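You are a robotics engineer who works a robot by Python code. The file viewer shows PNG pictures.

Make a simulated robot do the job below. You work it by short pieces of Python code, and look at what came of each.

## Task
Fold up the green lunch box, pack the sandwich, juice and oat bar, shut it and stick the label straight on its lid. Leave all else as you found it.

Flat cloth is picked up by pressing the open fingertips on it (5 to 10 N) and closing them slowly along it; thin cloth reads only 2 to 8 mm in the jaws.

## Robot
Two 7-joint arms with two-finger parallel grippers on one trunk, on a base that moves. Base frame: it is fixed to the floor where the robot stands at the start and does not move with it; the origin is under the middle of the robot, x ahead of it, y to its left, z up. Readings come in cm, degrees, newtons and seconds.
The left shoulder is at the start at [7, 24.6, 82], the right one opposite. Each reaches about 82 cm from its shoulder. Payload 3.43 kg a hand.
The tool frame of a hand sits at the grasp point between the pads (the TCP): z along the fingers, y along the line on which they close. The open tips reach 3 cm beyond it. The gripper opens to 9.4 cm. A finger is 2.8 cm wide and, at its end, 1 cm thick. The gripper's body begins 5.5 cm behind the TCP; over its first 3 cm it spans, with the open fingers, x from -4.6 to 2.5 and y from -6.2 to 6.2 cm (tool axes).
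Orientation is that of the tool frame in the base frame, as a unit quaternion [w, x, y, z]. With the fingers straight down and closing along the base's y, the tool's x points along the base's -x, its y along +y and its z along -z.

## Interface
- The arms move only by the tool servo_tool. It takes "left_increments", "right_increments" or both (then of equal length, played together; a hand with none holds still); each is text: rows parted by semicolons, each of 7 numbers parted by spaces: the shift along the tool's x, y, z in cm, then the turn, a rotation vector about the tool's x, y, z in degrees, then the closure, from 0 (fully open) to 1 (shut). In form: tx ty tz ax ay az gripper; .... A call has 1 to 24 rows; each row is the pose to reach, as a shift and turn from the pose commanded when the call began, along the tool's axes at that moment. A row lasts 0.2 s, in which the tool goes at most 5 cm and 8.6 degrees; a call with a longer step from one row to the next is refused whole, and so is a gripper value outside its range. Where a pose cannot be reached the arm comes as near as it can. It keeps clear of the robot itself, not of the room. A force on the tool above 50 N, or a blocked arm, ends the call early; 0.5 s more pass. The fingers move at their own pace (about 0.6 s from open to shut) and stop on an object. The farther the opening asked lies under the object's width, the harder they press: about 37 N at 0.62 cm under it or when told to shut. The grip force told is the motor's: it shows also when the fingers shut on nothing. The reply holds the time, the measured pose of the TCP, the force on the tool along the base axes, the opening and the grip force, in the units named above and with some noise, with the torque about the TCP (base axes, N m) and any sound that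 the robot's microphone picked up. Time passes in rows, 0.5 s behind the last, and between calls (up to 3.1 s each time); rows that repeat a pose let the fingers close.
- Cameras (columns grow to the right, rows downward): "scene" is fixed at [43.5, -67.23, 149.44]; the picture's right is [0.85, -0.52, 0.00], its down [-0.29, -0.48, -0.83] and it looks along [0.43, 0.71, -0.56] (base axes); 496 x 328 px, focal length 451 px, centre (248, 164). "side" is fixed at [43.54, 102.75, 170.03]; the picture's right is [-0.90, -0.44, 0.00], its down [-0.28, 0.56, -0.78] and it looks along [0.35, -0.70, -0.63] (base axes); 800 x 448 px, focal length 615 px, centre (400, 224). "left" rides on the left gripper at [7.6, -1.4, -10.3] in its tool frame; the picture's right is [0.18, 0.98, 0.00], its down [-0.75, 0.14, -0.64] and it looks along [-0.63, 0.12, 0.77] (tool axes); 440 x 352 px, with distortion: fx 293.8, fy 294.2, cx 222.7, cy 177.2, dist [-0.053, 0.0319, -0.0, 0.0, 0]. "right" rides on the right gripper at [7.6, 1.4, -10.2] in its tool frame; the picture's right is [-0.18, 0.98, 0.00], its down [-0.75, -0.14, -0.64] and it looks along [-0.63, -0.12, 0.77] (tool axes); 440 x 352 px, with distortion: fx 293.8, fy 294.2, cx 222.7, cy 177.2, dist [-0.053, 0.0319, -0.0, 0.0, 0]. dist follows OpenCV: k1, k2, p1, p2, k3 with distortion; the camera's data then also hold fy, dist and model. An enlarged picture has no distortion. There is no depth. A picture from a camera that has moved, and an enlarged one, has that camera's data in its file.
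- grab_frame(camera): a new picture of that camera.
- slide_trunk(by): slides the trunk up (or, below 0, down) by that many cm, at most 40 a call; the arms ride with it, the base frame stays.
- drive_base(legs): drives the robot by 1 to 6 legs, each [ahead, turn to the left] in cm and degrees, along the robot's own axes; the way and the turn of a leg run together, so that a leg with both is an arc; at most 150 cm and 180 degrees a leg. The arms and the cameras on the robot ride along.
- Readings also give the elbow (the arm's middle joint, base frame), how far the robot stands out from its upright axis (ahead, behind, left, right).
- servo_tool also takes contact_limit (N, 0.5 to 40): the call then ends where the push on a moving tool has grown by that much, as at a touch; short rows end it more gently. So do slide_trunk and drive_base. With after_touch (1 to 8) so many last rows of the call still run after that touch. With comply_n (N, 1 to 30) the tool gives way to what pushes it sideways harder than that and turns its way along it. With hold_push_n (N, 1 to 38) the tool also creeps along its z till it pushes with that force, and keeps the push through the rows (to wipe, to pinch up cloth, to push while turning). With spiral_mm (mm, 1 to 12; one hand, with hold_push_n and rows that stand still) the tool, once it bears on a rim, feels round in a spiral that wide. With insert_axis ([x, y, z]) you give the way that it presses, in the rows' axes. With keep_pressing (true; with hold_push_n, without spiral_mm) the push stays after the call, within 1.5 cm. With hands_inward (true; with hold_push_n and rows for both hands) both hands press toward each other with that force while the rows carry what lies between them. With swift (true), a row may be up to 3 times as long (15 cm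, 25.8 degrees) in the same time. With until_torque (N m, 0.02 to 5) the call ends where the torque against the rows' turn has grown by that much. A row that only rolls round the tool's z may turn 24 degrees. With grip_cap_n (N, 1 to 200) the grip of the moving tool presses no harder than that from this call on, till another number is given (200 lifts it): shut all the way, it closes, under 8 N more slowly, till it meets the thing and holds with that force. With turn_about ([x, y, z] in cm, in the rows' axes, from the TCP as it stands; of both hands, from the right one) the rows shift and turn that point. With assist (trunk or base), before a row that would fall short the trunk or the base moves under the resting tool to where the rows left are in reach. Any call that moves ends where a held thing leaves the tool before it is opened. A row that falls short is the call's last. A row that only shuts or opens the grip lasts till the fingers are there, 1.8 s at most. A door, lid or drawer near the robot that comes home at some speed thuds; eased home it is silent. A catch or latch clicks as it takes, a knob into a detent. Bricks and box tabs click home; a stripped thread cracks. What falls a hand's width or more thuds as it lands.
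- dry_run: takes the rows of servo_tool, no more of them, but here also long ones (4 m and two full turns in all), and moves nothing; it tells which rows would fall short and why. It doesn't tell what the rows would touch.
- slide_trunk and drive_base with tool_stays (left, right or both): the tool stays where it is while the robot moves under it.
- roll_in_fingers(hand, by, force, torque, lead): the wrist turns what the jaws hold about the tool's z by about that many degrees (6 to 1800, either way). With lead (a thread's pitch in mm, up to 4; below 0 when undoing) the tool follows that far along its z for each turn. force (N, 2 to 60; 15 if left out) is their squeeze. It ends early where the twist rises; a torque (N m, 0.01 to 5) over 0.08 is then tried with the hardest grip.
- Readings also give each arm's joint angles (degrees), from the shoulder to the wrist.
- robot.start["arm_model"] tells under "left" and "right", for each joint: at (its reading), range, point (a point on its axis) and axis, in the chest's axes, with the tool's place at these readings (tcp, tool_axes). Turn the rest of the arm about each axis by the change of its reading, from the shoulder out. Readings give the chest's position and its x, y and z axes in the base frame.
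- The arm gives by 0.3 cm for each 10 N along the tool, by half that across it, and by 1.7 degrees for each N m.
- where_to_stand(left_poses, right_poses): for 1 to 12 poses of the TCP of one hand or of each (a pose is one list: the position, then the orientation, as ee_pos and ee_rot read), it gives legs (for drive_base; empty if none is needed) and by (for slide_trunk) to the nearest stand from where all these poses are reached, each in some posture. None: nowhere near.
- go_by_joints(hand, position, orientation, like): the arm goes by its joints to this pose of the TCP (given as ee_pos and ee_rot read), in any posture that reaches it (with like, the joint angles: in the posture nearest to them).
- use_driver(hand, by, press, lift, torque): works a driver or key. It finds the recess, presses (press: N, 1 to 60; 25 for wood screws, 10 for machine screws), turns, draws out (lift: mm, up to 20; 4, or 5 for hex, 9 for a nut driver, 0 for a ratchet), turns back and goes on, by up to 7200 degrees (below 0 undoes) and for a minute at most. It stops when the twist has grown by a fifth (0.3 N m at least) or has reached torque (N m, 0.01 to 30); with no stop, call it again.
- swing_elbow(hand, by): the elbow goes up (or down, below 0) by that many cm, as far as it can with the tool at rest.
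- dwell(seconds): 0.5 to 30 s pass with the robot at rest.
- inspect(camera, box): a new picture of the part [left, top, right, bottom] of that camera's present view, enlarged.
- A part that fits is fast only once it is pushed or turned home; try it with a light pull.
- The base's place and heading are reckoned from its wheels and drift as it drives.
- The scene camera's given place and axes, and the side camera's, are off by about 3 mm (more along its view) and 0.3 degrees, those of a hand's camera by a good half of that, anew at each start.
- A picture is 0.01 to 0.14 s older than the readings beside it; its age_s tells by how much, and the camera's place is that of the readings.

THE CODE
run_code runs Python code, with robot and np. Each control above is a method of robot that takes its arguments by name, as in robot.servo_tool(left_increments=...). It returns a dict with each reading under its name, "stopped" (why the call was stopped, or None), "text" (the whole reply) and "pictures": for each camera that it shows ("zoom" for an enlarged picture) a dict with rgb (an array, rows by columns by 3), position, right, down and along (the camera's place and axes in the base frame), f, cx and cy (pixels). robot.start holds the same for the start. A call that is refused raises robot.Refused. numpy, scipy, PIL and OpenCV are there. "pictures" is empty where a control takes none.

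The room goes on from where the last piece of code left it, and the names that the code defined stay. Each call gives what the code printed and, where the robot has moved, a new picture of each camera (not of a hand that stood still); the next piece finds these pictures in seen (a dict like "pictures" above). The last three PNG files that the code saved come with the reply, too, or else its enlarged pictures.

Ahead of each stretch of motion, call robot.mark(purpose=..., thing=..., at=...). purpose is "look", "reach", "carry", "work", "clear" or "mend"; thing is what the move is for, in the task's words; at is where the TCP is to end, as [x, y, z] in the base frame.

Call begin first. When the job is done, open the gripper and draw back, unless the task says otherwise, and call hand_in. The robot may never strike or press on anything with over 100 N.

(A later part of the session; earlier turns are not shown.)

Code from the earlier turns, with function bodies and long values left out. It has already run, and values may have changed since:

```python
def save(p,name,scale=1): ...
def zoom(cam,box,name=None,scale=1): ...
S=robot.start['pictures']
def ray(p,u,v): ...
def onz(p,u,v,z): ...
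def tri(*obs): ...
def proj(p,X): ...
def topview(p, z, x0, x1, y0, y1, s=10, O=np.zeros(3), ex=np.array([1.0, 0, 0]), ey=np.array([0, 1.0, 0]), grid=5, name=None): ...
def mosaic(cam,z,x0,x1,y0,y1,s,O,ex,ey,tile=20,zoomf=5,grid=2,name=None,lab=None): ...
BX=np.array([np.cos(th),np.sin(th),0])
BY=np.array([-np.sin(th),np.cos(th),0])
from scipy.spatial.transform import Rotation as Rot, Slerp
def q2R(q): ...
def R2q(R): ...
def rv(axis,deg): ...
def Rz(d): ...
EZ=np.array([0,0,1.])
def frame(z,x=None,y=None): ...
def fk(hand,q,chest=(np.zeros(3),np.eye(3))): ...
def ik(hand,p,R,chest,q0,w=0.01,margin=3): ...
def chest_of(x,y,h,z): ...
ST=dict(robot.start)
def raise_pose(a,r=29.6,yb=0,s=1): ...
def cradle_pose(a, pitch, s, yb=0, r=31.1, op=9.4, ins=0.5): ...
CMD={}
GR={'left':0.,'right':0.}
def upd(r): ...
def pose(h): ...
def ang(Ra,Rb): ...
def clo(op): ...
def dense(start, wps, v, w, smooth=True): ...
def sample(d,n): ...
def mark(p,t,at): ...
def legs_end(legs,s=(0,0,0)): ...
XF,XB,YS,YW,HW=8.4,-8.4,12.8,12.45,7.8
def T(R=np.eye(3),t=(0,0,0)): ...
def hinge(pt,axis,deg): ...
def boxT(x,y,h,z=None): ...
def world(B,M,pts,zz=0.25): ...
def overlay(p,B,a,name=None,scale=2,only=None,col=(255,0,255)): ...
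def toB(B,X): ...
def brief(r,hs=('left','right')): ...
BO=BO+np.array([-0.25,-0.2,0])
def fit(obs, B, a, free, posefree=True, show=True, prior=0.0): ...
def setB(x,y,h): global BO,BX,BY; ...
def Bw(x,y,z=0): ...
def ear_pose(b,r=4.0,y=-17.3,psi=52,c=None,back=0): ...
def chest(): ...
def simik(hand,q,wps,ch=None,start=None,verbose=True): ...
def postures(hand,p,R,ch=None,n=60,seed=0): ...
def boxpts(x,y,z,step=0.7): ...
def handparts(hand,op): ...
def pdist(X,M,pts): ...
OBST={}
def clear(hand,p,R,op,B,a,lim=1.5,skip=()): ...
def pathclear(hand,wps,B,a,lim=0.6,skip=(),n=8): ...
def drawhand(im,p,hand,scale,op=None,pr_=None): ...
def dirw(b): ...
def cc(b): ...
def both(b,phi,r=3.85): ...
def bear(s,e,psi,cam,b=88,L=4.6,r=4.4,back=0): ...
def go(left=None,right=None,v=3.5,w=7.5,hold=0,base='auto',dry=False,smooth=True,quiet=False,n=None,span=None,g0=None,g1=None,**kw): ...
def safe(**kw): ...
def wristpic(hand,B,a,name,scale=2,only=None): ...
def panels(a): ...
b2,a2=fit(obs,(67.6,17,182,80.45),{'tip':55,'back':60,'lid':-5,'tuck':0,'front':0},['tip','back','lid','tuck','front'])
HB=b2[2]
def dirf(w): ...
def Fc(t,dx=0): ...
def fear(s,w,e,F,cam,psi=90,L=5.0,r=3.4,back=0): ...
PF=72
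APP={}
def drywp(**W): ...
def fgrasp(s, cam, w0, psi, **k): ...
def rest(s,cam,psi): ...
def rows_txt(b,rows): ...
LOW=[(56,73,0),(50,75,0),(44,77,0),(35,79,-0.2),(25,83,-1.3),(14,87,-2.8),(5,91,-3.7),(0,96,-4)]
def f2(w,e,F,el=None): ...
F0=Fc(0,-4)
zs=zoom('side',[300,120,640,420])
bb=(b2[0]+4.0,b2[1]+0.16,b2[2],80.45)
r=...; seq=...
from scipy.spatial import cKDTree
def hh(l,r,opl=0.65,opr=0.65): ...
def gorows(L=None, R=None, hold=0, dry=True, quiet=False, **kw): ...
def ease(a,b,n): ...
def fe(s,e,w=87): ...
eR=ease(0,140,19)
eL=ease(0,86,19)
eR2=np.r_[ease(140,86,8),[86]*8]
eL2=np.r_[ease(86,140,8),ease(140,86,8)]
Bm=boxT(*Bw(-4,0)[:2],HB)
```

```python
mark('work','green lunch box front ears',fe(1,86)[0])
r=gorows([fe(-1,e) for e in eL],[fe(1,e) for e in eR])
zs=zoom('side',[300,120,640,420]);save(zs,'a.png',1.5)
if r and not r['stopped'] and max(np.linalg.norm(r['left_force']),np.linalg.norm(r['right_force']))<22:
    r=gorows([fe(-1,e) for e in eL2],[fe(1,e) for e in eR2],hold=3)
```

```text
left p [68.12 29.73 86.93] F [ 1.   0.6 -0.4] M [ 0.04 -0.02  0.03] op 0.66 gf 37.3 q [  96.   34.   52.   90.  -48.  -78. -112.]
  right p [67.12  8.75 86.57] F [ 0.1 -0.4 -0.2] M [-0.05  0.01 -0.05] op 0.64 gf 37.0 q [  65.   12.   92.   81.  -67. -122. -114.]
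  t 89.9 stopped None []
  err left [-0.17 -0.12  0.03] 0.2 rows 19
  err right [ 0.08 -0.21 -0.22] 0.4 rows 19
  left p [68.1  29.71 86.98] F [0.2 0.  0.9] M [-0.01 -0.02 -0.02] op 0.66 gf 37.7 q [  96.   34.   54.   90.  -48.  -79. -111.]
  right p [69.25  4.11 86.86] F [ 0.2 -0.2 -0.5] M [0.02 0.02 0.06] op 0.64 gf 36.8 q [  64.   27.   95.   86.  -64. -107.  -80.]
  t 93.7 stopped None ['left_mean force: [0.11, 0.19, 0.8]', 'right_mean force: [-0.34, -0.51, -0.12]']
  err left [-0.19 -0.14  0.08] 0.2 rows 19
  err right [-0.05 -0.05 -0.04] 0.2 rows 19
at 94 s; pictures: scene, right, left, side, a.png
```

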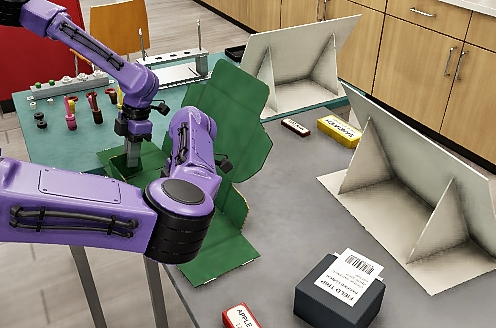

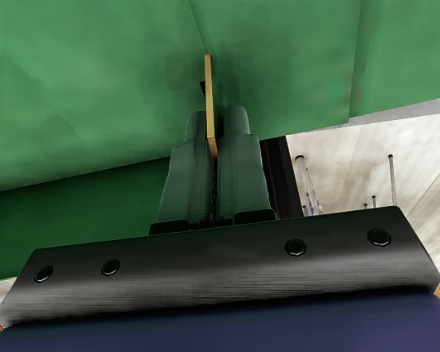

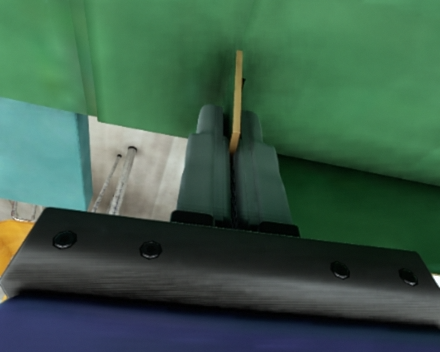

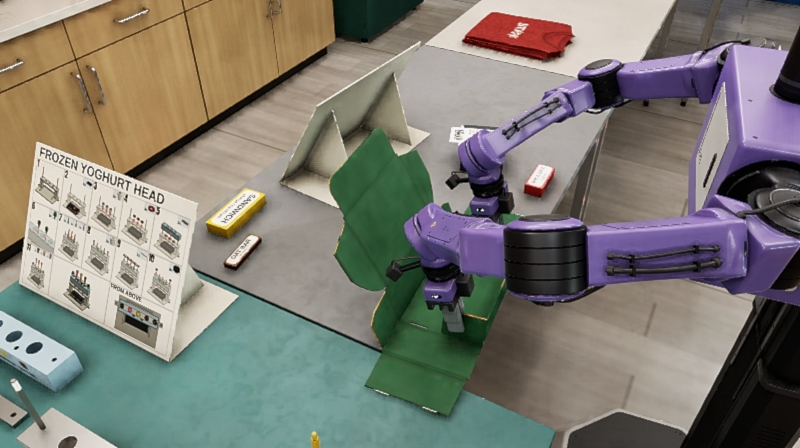

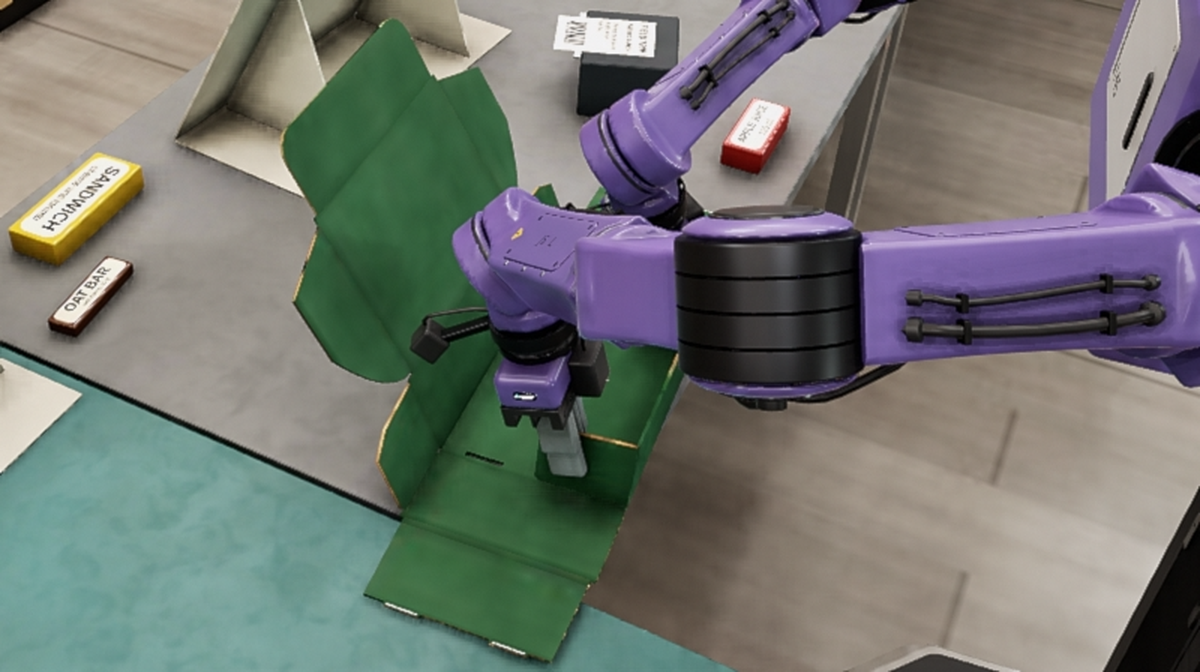

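```python
setB(*Bw(-4.1,0)[:2],HB);Bc=boxT(BO[0],BO[1],HB);aa={'back':68,'lid':-9,'tuck':3,'front':87,'efP':86,'efM':86}
legs=[[9,-3.5]];cur=np.array(ST['robot x, y, heading']);end=legs_end(legs,cur);print(end)
def before_drive(p,R,cur,end):
    A=Rz(cur[2])@Rz(-end[2]);return A@(p-np.r_[end[:2],0])+np.r_[cur[:2],0],A@R
PB=54
W={}
for hand,s in(('left',-1),('right',1)):
    p0,R0_=CMD[hand];pp=before_drive(*bear(s,0,PB,1,b=72,L=5,r=4.6,back=9.5),cur,end)
    sl=Slerp([0,1],Rot.from_matrix([R0_,pp[1]]))
    W[hand]=[(p0+5.5*EZ,R0_,clo(3.6)),(p0+9*EZ+s*6*BY,sl(0.4).as_matrix(),clo(4)),pp+(clo(4),)]
    print(hand,pp[0]);GRs=GR[hand];GR[hand]=clo(3.6);pathclear(hand,W[hand],Bc,aa,lim=1.0,n=20);GR[hand]=GRs
    for f in (0.33,0.66,1):
        e2=legs_end([[9*f,-3.5*f]],cur);print('  drive',f,clear(hand,*before_drive(*pp,e2,cur),4,Bc,aa,lim=2.5))
mark('clear','green lunch box front ears',W['left'][-1][0])
r=safe(left=W['left'],right=W['right'],g0={'left':clo(3.6),'right':clo(3.6)},v=2.5,w=8)
zs=zoom('side',[300,120,640,420]);overlay(zs,boxT(BO[0]+.25,BO[1]+.2,HB,80.45),aa,'a.png',1.5)
```

```text
[32.12  7.61  2.2 ]
left [72.57 44.87 94.14]
  drive 0.33 []
  drive 0.66 []
  drive 1 []
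right [77.53 -4.47 94.14]
  drive 0.33 []
  drive 0.66 []
  drive 1 []
dry 17 every row is in reach
  left p [72.53 44.88 94.26] F [ 1.   0.3 -0.2] M [ 0.   -0.01  0.04] op 4.03 gf 0.0 q [102.  48.  43.  65.   3. -92. -65.]
  right p [77.59 -4.47 94.01] F [ 0.5  0.1 -0.2] M [-0.01  0.02 -0.02] op 4.05 gf 0.0 q [ 71.  45.  96.  76. -34. -91. -34.]
  t 98.0 stopped None []
  err left [-0.04  0.01  0.12] 0.3 rows 17
  err right [ 0.06  0.   -0.13] 0.2 rows 17
at 98 s; pictures: scene, right, left, side, a.png
```

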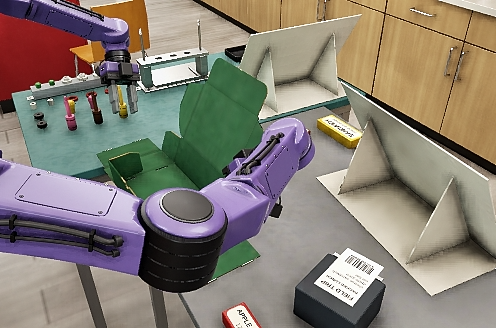

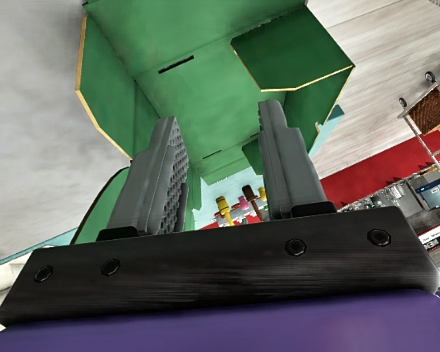

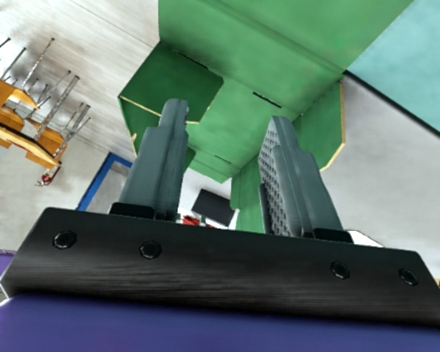

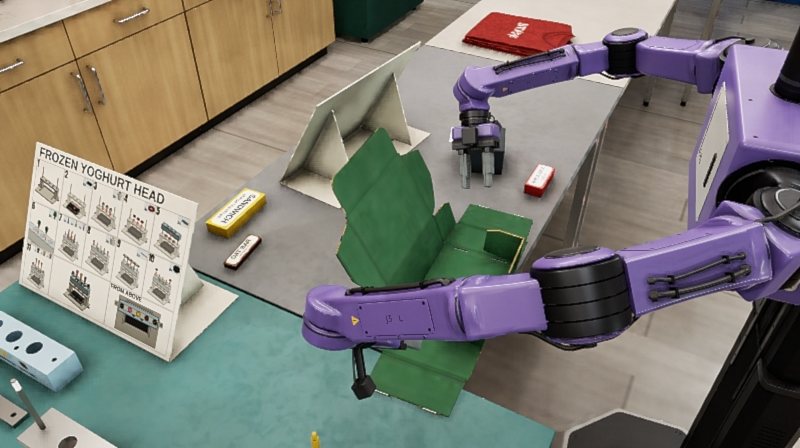

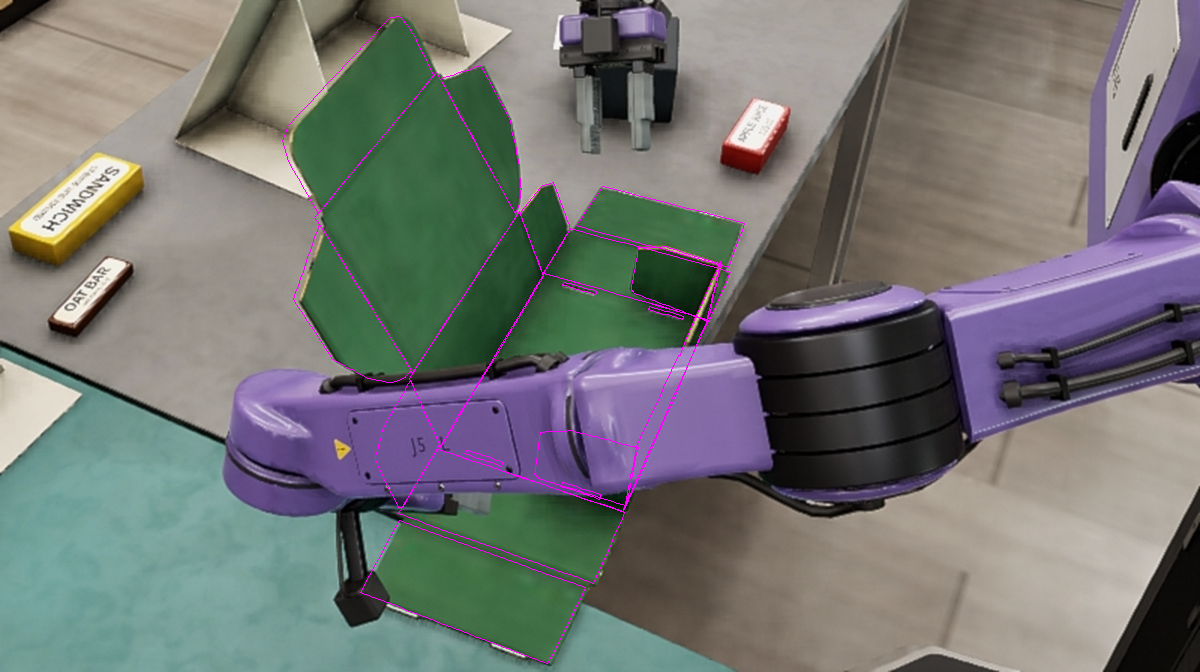

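```python
wristpic('right',Bc,aa,'c.png')
mark('reach','green lunch box back ears',bear(-1,0,PB,1,b=70,L=5,r=4.6)[0])
r=upd(robot.drive_base(legs=legs));CMD.clear();brief(r);print(r['robot x, y, heading'])
pl=wristpic('left',Bc,aa,'a.png');pr=wristpic('right',Bc,aa,'b.png')
```

```text
left p [83.3  42.46 94.3 ] F [ 0.2 -0.4  0.1] M [ 0.03 -0.01  0.02] op 4.03 gf 0.2 q [102.  48.  43.  65.   3. -92. -65.]
  right p [85.4  -7.21 94.19] F [-0.7  1.   0. ] M [-0.01  0.    0.01] op 4.05 gf 0.0 q [ 71.  45.  96.  77. -34. -91. -34.]
  t 99.9 stopped None []
[32.06, 7.29, 2.4]
at 100 s; pictures: scene, right, left, side, c.png, a.png, b.png
```

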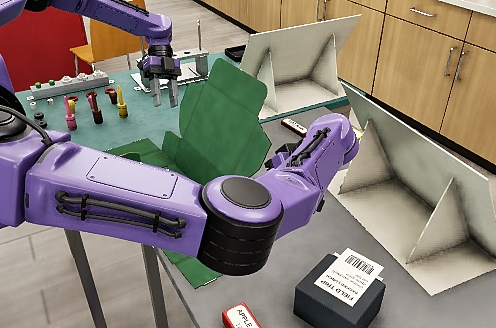

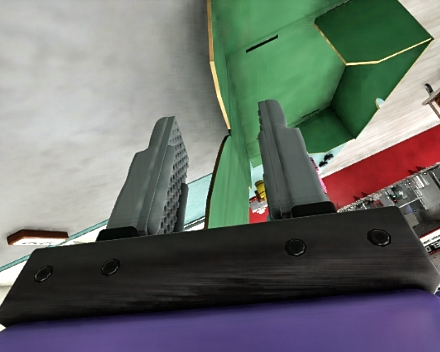

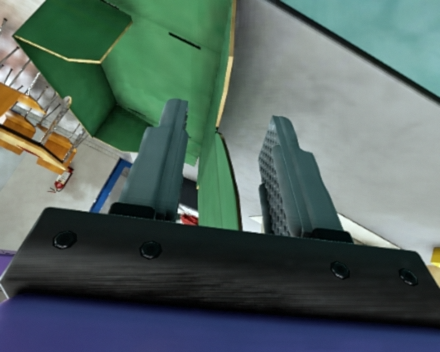

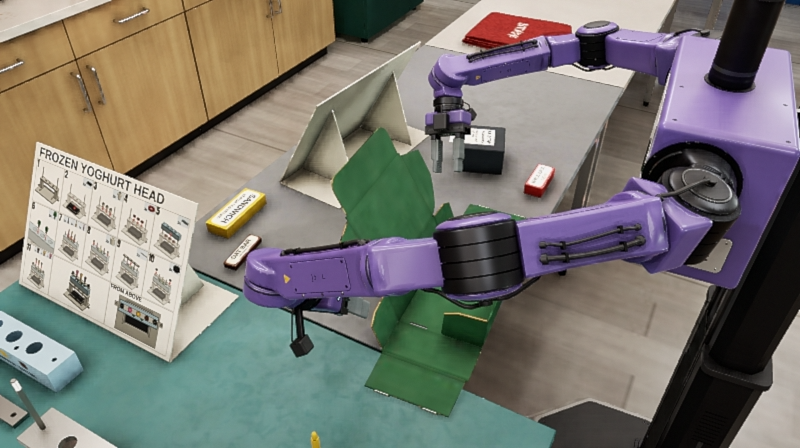

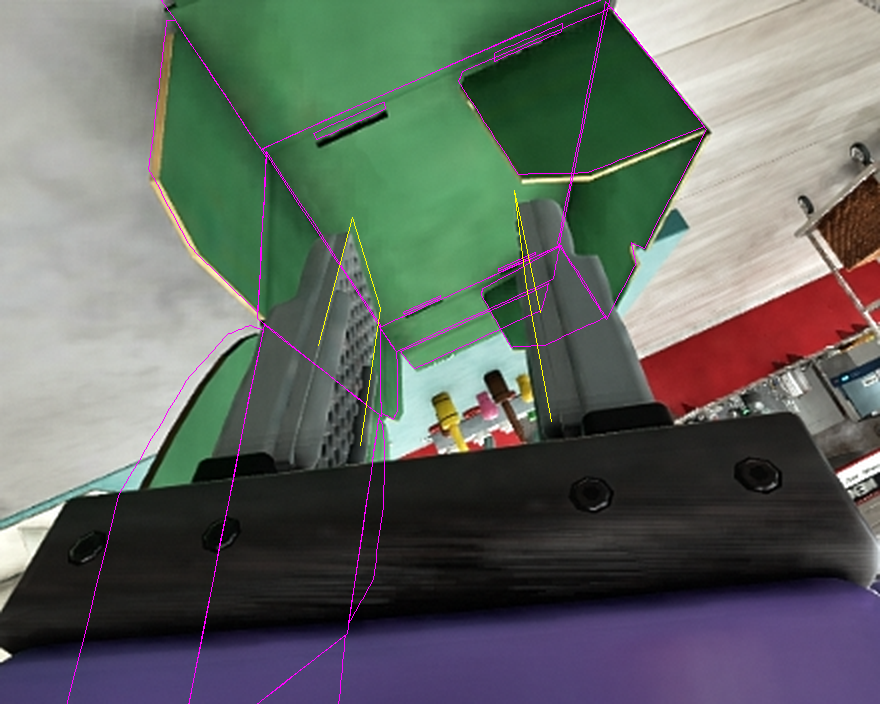

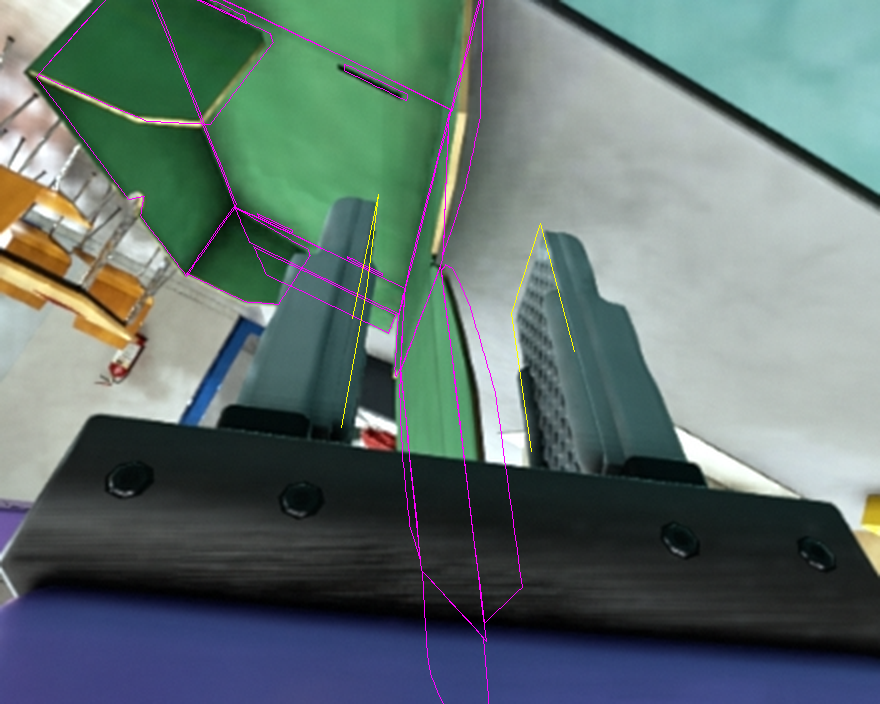

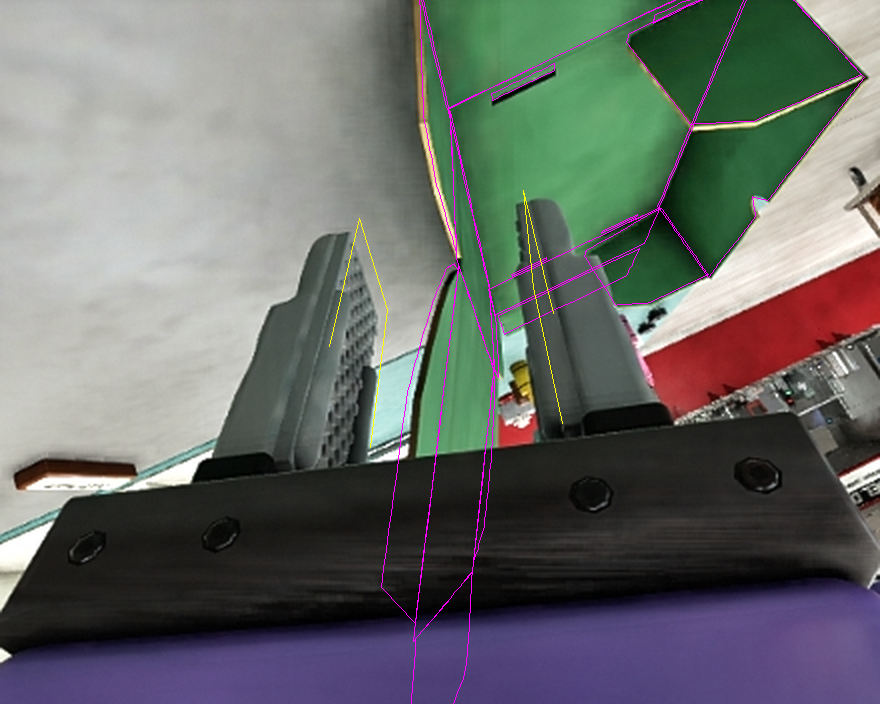

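```python
aa={'back':68.5,'lid':-6,'tuck':3,'front':88,'efP':88,'efM':88}
setB(BO[0]-0.05,BO[1]+0.1,HB+0.2);HB+=0.2;Bc=boxT(BO[0],BO[1],HB)
def be(s,e,b,dz=0.0,back=0):
    p,R=bear(s,e,PB,1,b=b,L=5,r=4.3,back=back);return p+dz*EZ,R,1
for hand,s in(('left',-1),('right',1)):
    print(hand)
    for b,e in((69,0),(143,0),(86,45),(86,70),(86,90),(86,115),(86,140)):
        print('  ',b,e,clear(hand,*be(s,e,b)[:2],4 if b==69 else 0.65,Bc,dict(aa,back=b-(5 if b>100 else 0)),lim=1.2,skip=('ebP','ebM')))
    print(drywp(**{hand:[be(s,0,b) for b in (69,90,110,128,143,115,86)]+[be(s,e,86) for e in (35,70,105,140,86)]}))
    q=simik(hand,ST[hand+'_joint angles'],[be(s,0,b) for b in (69,90,110,128,143)])
    q=simik(hand,q,[be(s,0,b) for b in (115,86)]+[be(s,e,86) for e in (35,70,105,140)])
print([(l,hh(be(-1,l,86),be(1,140,86))) for l in (50,60,70,80,86)])
```

```text
left
   69 0 []
   143 0 [('f-', 'table', 1.2), ('f-', 'sM', 0.9), ('rail', 'table', 1.0), ('rail', 'iM', 0.7)]
   86 45 []
   86 70 []
   86 90 []
   86 115 []
   86 140 [('rail', 'lid', 0.7)]
every row is in reach
    [101.  48.  43.  65.   2. -91. -65.] [ 58.  53. 124.]
    [ 92.  42.  44.  65.   1. -81. -69.] [ 60.  51. 121.]
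    [100.  55.  41.  86. -16. -55. -82.] [ 55.  55. 123.]
    [102.  67.  39. 102. -33. -33. -94.] [ 50.  59. 123.]
    [  92.   78.   46.  111.  -39.  -14. -118.] [ 45.  60. 121.]
    [  -6.   78.  142.  112.  -11.   -7. -172.] [ 38.  60. 114.]
    [ -20.   74.  147.  113.  -17.   -8. -172.] [ 36.  60. 113.]
   worst 9.03 margin 0
    [ -17.   75.  144.  113.  -17.   -8. -170.] [ 36.  60. 113.]
    [ 60.  71.  92.  97. -52. -52. -73.] [ 47.  59. 116.]
    [ 64.  74.  87. 104. -61. -48. -38.] [ 47.  60. 118.]
    [  61.   78.   84.  126. -126.  -44.   51.] [ 44.  60. 118.]
    [  55.   59.   88.  128. -130.  -90.  117.] [ 51.  56. 112.]
    [  53.   36.   95.  111. -102. -133.  168.] [ 58.  48. 108.]
    [  53.   34.   95.  109.  -99. -135.  172.] [ 58.  47. 107.]
   worst 0.02 margin 0
right
   69 0 []
   143 0 [('f+', 'table', 1.2), ('f+', 'sP', 0.9), ('rail', 'table', 1.0), ('rail', 'iP', 0.7)]
   86 45 []
   86 70 []
   86 90 []
   86 115 []
   86 140 [('rail', 'lid', 0.7)]
every row is in reach
    [ 71.  44.  96.  76. -34. -91. -34.] [ 62. -34. 115.]
    [ 65.  36.  94.  71. -39. -83. -37.] [ 63. -31. 112.]
    [ 62.  46.  94.  90. -59. -64. -40.] [ 60. -35. 112.]
    [ 58.  54.  93. 106. -85. -45. -39.] [ 57. -38. 112.]
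    [  49.   59.   95.  115. -124.  -31.  -26.] [ 54. -40. 111.]
    [  22.   59.  113.  118. -164.  -24.  -14.] [ 48. -40. 107.]
    [   5.   53.  130.  117. -164.  -21.  -28.] [ 44. -39. 104.]
   worst 2.95 margin 0
    [   6.   54.  129.  117. -162.  -22.  -28.] [ 44. -39. 104.]
    [ 43.  51. 112. 104. -86. -56. -39.] [ 55. -37. 108.]
    [ 47.  51. 108. 107. -89. -58.  -5.] [ 56. -37. 109.]
    [  38.   47.  108.  122. -130.  -75.   66.] [ 55. -36. 106.]
    [  30.   23.  112.  114. -135. -118.  115.] [ 55. -25.  99.]
    [  22.   -7.  125.   88. -140. -147.  149.] [ 52. -11.  97.]
    [  22.  -10.  128.   83. -142. -149.  153.] [52. -9. 97.]
   worst 0.0 margin 2
[(50, 6.7), (60, 5.1), (70, 3.4), (80, 1.7), (86, 0.6)]
at 100 s; pictures: scene, side
```

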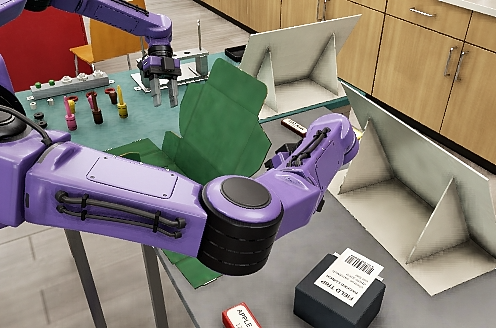

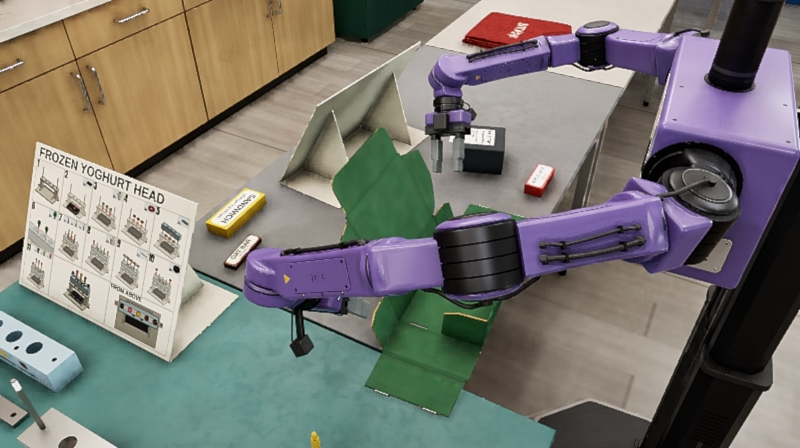

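```python
gl=be(-1,0,69);gr=be(1,0,69)
r=safe(left=[(gl[0]-3*gl[1][:,2],gl[1],clo(4)),(gl[0],gl[1],clo(3.4))],right=[(gr[0]-3*gr[1][:,2],gr[1],clo(4)),(gr[0],gr[1],clo(3.4))],v=2.2,g1={'left':1,'right':1},hold=1)
if r and not r['stopped'] and min(ST['left_opening'],ST['right_opening'])>0.2:
    bs=ease(69,142,15)
    mark('work','green lunch box back wall',be(-1,0,142)[0])
    r=gorows([be(-1,0,b,dz=0.3*(b-69)/73) for b in bs],[be(1,0,b,dz=0.3*(b-69)/73) for b in bs],hold=2)
```

```text
dry 7 every row is in reach
  left p [81.79 36.96 86.33] F [ 0.4 -0.4  0.2] M [-0.03  0.   -0.03] op 0.61 gf 37.1 q [ 92.  42.  43.  66.   1. -80. -70.]
  right p [83.64 -1.5  86.32] F [-0.8 -0.2  0. ] M [0.02 0.02 0.01] op 0.61 gf 36.9 q [ 64.  35.  93.  71. -39. -83. -37.]
  t 102.1 stopped None ['left_mean force: [0.28, 0.3, 0.48]', 'right_mean force: [-0.45, 0.3, -0.46]']
  err left [ 0.06  0.08 -0.1 ] 0.2 rows 8
  err right [ 0.27  0.01 -0.11] 0.3 rows 8
  left p [74.28 36.49 84.85] F [-0.7  0.5  6. ] M [-0.03  0.12 -0.11] op 0.61 gf 37.1 q [ -10.   77.  146.  113.  -15.   -7. -174.]
  right p [75.64 -2.04 84.89] F [ 2.  -2.3  5.4] M [0.   0.3  0.02] op 0.64 gf 36.7 q [   8.   55.  128.  118. -164.  -22.  -28.]
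  t 106.3 stopped None ['left_mean force: [-1.15, 2.05, 5.27]', 'right_mean force: [2.19, -3.98, 5.94]']
  err left [ 0.25 -0.06  0.26] 1.1 rows 17
  err right [-0.02 -0.2   0.3 ] 0.5 rows 17
at 106 s; pictures: scene, right, left, side
```

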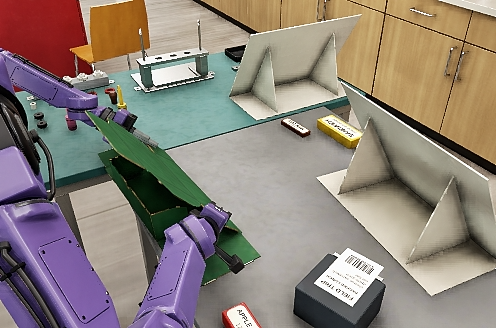

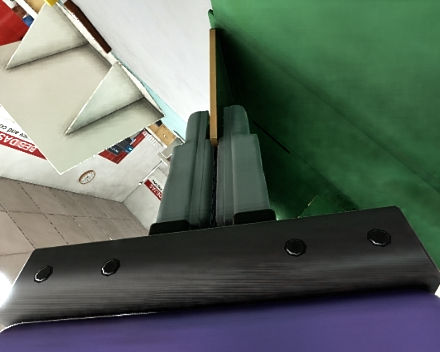

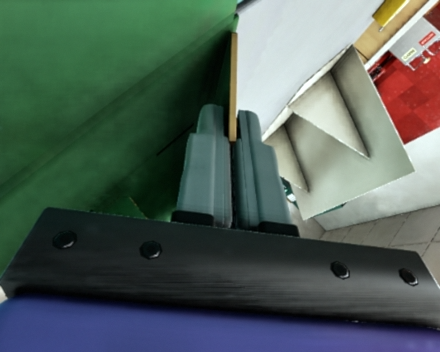

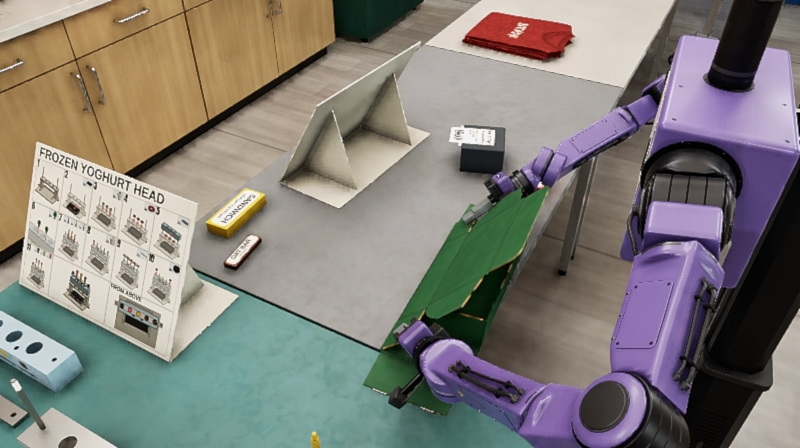

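```python
bs=ease(142,86,11)
r=gorows([be(-1,0,b,dz=0.15+0.15*(b-86)/56) for b in bs],[be(1,0,b,dz=0.15+0.15*(b-86)/56) for b in bs],hold=2)
for hand,s in(('left',-1),('right',1)):
    simik(hand,ST[hand+'_joint angles'],[be(s,e,86) for e in (35,70,105,138)])
```

```text
left p [80.23 36.79 86.96] F [-0.4  2.8  1.1] M [ 0.02 -0.02  0.02] op 0.6 gf 36.5 q [ 70.  62.  84.  85. -38. -70. -63.]
  right p [81.73 -1.58 87.02] F [-0.2 -1.4  2.1] M [-0.08 -0.01 -0.02] op 0.62 gf 37.3 q [ 50.  45. 110.  92. -65. -72. -36.]
  t 109.1 stopped None ['left_mean force: [-0.35, 3.49, 2.09]', 'right_mean force: [0.41, -2.74, 2.98]']
  err left [ 0.44 -0.   -0.05] 0.8 rows 13
  err right [0.3  0.02 0.01] 0.2 rows 13
    [ 70.  63.  84.  86. -39. -69. -63.] [ 52.  57. 116.]
    [ 71.  76.  78. 109. -66. -42. -31.] [ 46.  60. 118.]
    [  69.   79.   76.  125. -119.  -39.   38.] [ 44.  60. 119.]
    [  64.   69.   80.  130. -135.  -69.   95.] [ 49.  59. 116.]
    [  60.   52.   84.  126. -121. -104.  137.] [ 55.  54. 112.]
    [  60.   36.   88.  111.  -98. -130.  171.] [ 59.  47. 110.]
   worst 0.0 margin 1
    [ 50.  45. 110.  93. -66. -71. -35.] [ 58. -35. 109.]
    [ 46.  53. 106. 112. -99. -56.   8.] [ 55. -38. 109.]
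    [  40.   49.  107.  122. -128.  -71.   61.] [ 55. -36. 106.]
    [  34.   33.  109.  119. -135. -102.  100.] [ 56. -30. 101.]
    [  27.   12.  115.  107. -134. -133.  131.] [ 54. -20.  97.]
    [  22.   -9.  126.   86. -140. -149.  153.] [ 52. -10.  97.]
   worst 0.0 margin 14
at 109 s; pictures: scene, right, left, side
```

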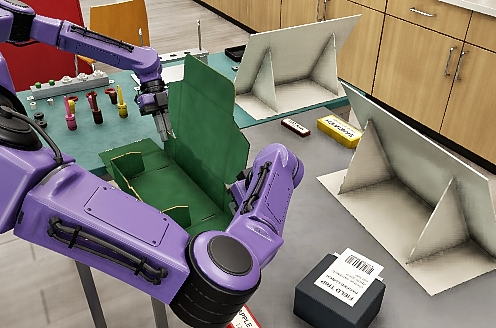

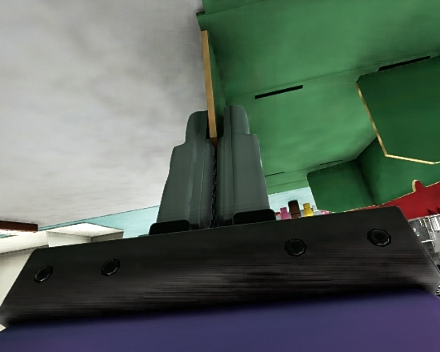

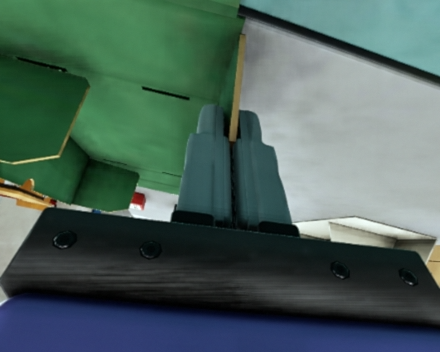

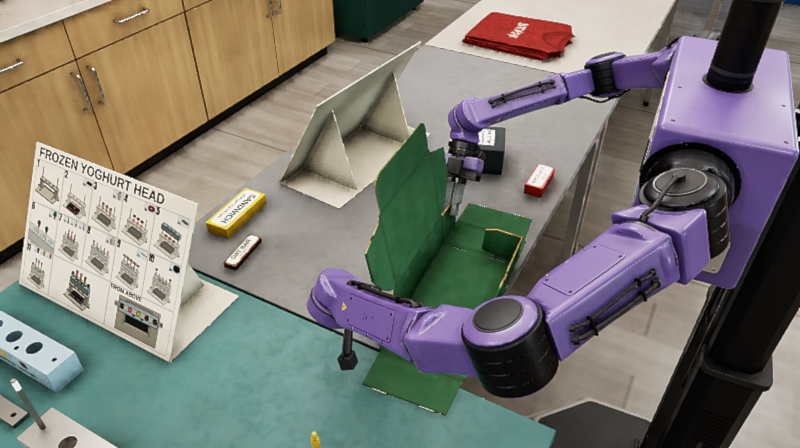

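```python
def be2(s,e): return be(s,e,85,dz=0.25)
eR=ease(0,138,19);eL=ease(0,56,19)
eR2=np.r_[ease(138,58,12),ease(58,87,8)];eL2=np.r_[ease(56,136,12),ease(136,87,8)]
print(min(hh(be2(-1,l),be2(1,r_)) for l,r_ in zip(np.r_[eL,eL2],np.r_[eR,eR2])),[hh(be2(-1,l),be2(1,r_)) for l,r_ in zip(eL2,eR2)])
mark('work','green lunch box back ears',be2(1,87)[0])
r=gorows([be2(-1,e) for e in eL],[be2(1,e) for e in eR])
zs=zoom('side',[300,120,640,420]);save(zs,'a.png',1.5)
if r and not r['stopped'] and max(np.linalg.norm(r['left_force']),np.linalg.norm(r['right_force']))<22:
    r=gorows([be2(-1,e) for e in eL2],[be2(1,e) for e in eR2],hold=2)
```

```text
6.3 [7.0, 8.3, 9.4, 9.4, 9.5, 9.4, 9.5, 9.4, 9.3, 8.7, 7.3, 6.7, 7.6, 9.4, 10.6, 10.9, 11.7, 12.5, 13.2, 13.4]
  left p [75.03 33.43 87.49] F [ 0.7  1.2 -0.5] M [-0.01 -0.03  0.04] op 0.6 gf 36.5 q [  74.   77.   72.  123. -114.  -40.   37.]
  right p [76.68  9.89 87.43] F [ 0.5 -1.7 -1.4] M [-0.01 -0.01  0.04] op 0.61 gf 36.7 q [  25.   -7.  124.   86. -132. -153.  157.]
  t 113.6 stopped None []
  err left [ 0.58 -0.15 -0.1 ] 0.9 rows 19
  err right [ 0.14 -0.1  -0.07] 0.4 rows 19
  left p [73.93 30.09 87.68] F [ 0.6  0.7 -1.4] M [0.02 0.02 0.02] op 0.6 gf 36.8 q [  66.   66.   78.  130. -131.  -74.  100.]
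  right p [74.83  4.43 87.68] F [0.8 0.4 0.6] M [ 0.01  0.03 -0.02] op 0.61 gf 37.2 q [  38.   32.  106.  118. -132. -106.  106.]
  t 118.3 stopped None ['left_mean force: [-0.24, -0.09, -1.16]', 'right_mean force: [-0.05, 0.0, 0.57]']
  err left [ 0.47 -0.02 -0.01] 0.9 rows 22
  err right [ 0.28 -0.09 -0.01] 0.3 rows 22
at 118 s; pictures: scene, right, left, side, a.png
```

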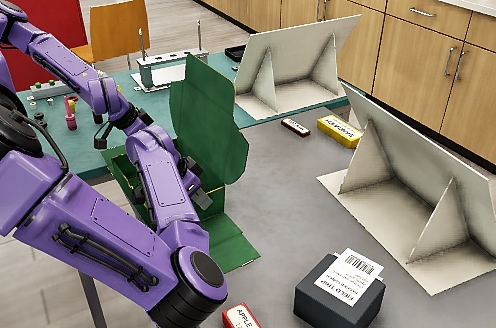

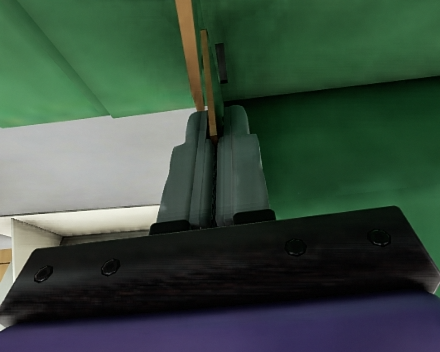

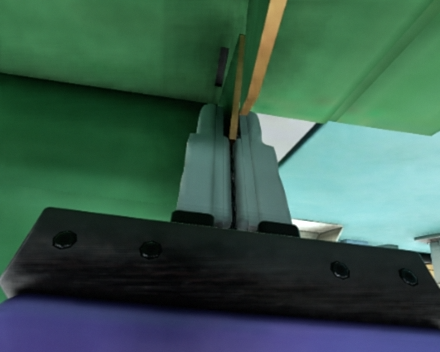

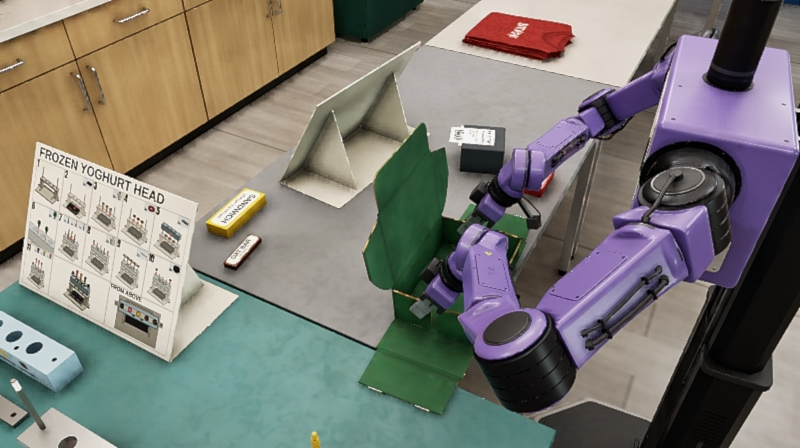

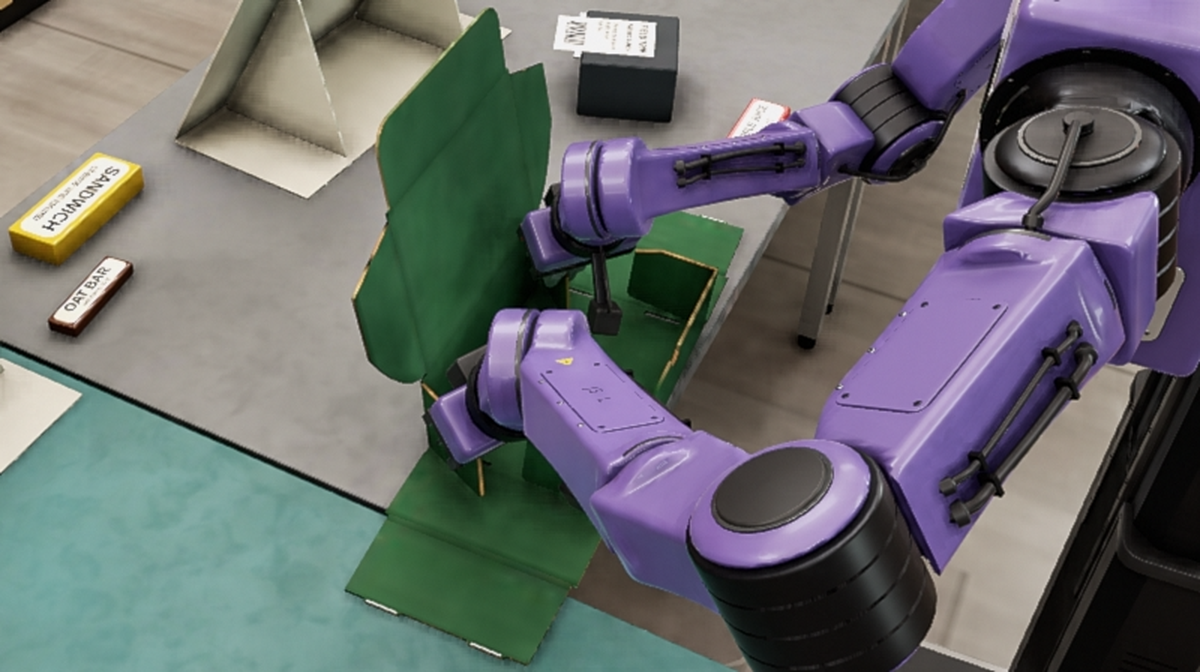

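```python
print([onz(S['scene'],u,v,80.4) for u,v in((71,129),(98,122),(123,115),(42,126))])
def sidepose(s,yb,zb,tau,op,x=0.3):
    o=s*BY;t=np.radians(tau);z=-np.cos(t)*EZ-np.sin(t)*o;m=np.cos(t)*o-np.sin(t)*EZ
    return Bw(x,0,zb)+o*yb-2.5*z+(op/2+0.5)*m,frame(z,x=BX),clo(op)
def holdpose(s,roll=0,back=0,r=3.6,yy=6.0,psi=82,w=90):
    p,R=fear(s,w,0,Bw(XF,0,0.15),1,psi,L=yy-YW,r=r,back=back)
    c=Bw(0,s*YS,0);Q=rv(BX,-s*roll);return c+Q@(p-c),Q@R
setB(BO[0]+0.35,BO[1],HB);Bc=boxT(BO[0],BO[1],HB)
aa={'back':87,'lid':-6,'tuck':3,'front':88,'efP':88,'efM':88,'ebP':88,'ebM':88}
CMD.clear()
pL,RL=pose('left');pR,RR=pose('right')
hp=holdpose(1,back=6.5);sl=Slerp([0,1],Rot.from_matrix([RR,hp[1]]))
WR=[(pR-3*RR[:,2]+1.5*EZ,RR,clo(3.4)),(Bw(3.5,10,14),sl(0.4).as_matrix(),clo(3.4)),hp+(clo(3.6),)]
fp=sidepose(-1,32.5,4.5,35,0)
sl=Slerp([0,1],Rot.from_matrix([RL,fp[1]]))
WL=[(pL-3*RL[:,2]+1.5*EZ,RL,clo(3.4)),(Bw(1,-21,13),sl(0.45).as_matrix(),clo(2.5)),fp]
for h,W in(('left',WL),('right',WR)):
    g=GR[h];GR[h]=clo(3.4);print(h);pathclear(h,W,Bc,aa,lim=0.9,n=20);GR[h]=g
    simik(h,ST[h+'_joint angles'],W)
print(holdpose(1,6)[0]-holdpose(1,0)[0])
```

```text
[array([60.1 , 64.73, 80.4 ]), array([68.49, 64.84, 80.4 ]), array([76.79, 65.3 , 80.4 ]), array([52.83, 71.38, 80.4 ])]
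left
    [  67.   67.   78.  131. -130.  -74.  100.] [ 50.  58. 116.]
    [  71.   75.   81.  138. -120.  -73.   94.] [ 47.  60. 119.]
    [  73.   89.   82.  135. -100.  -59.   66.] [ 40.  61. 121.]
    [ 74.  94.  82. 123. -71. -57.  37.] [ 38.  61. 122.]
    [ 73.  92.  80. 107. -48. -63.  16.] [ 39.  61. 121.]
    [ 70.  85.  77.  90. -31. -71.   3.] [ 42.  61. 120.]
   worst 0.0 margin 6
right
    [  38.   32.  106.  119. -131. -107.  107.] [ 57. -29. 102.]
    [  40.   33.  109.  128. -118. -115.  101.] [ 58. -30. 103.]
    [  44.   32.  108.  129. -109. -114.   84.] [ 59. -29. 104.]
    [  46.   31.  107.  128. -100. -113.   67.] [ 60. -29. 105.]
    [  48.   28.  106.  125.  -91. -116.   51.] [ 61. -27. 105.]
    [  50.   25.  105.  122.  -83. -119.   38.] [ 62. -26. 105.]
   worst 0.0 margin 15
[ 0.03 -0.74  0.63]
at 118 s; pictures: none, as the robot has not moved
```

```python
OBST['plungers']=(T(Rz(0),(68.5,65,86)),np.array([10.5,1.8,6]))
TAU0=29
fp=sidepose(-1,32,4.0,TAU0,0)
sl=Slerp([0,1],Rot.from_matrix([RL,fp[1]]))
WL=[(pL-3*RL[:,2]+1.5*EZ,RL,clo(3.4)),(Bw(1,-21,13),sl(0.45).as_matrix(),clo(2.5)),fp]
print(clear('left',*fp[:2],0,Bc,aa,lim=6))
mark('reach','green lunch box left side flap',fp[0])
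r=safe(left=WL,right=WR,g0={'left':clo(3.4),'right':clo(3.4)},v=2.6,w=7.5)
pl=wristpic('left',Bc,aa,'a.png');pr=wristpic('right',Bc,aa,'b.png')
zs=zoom('side',[300,120,640,440]);overlay(zs,boxT(BO[0]+.25,BO[1]+.2,HB,80.45),aa,'c.png',1.5)
```

```text
[('f+', 'table', 2.8), ('f+', 'iM', 4.5), ('f-', 'table', 3.3), ('f-', 'iM', 4.3), ('rail', 'plungers', 3.3), ('body', 'plungers', 3.4), ('wrist', 'plungers', 5.7)]
dry 16 every row is in reach
  left p [70.45 50.64 85.8 ] F [-0.3  0.7  0.4] M [0.02 0.01 0.  ] op 0.0 gf 29.0 q [ 73.  86.  75.  95. -42. -68.  11.]
  right p [63.94  9.67 93.22] F [-1.1  0.6  0.5] M [ 0.02 -0.03  0.03] op 3.61 gf 0.0 q [  50.   25.  104.  122.  -83. -118.   38.]
  t 122.4 stopped None []
  err left [ 0.09 -0.19 -0.14] 0.2 rows 16
  err right [-0.08  0.12  0.06] 0.1 rows 16
at 122 s; pictures: scene, right, left, side, a.png, b.png, c.png
```

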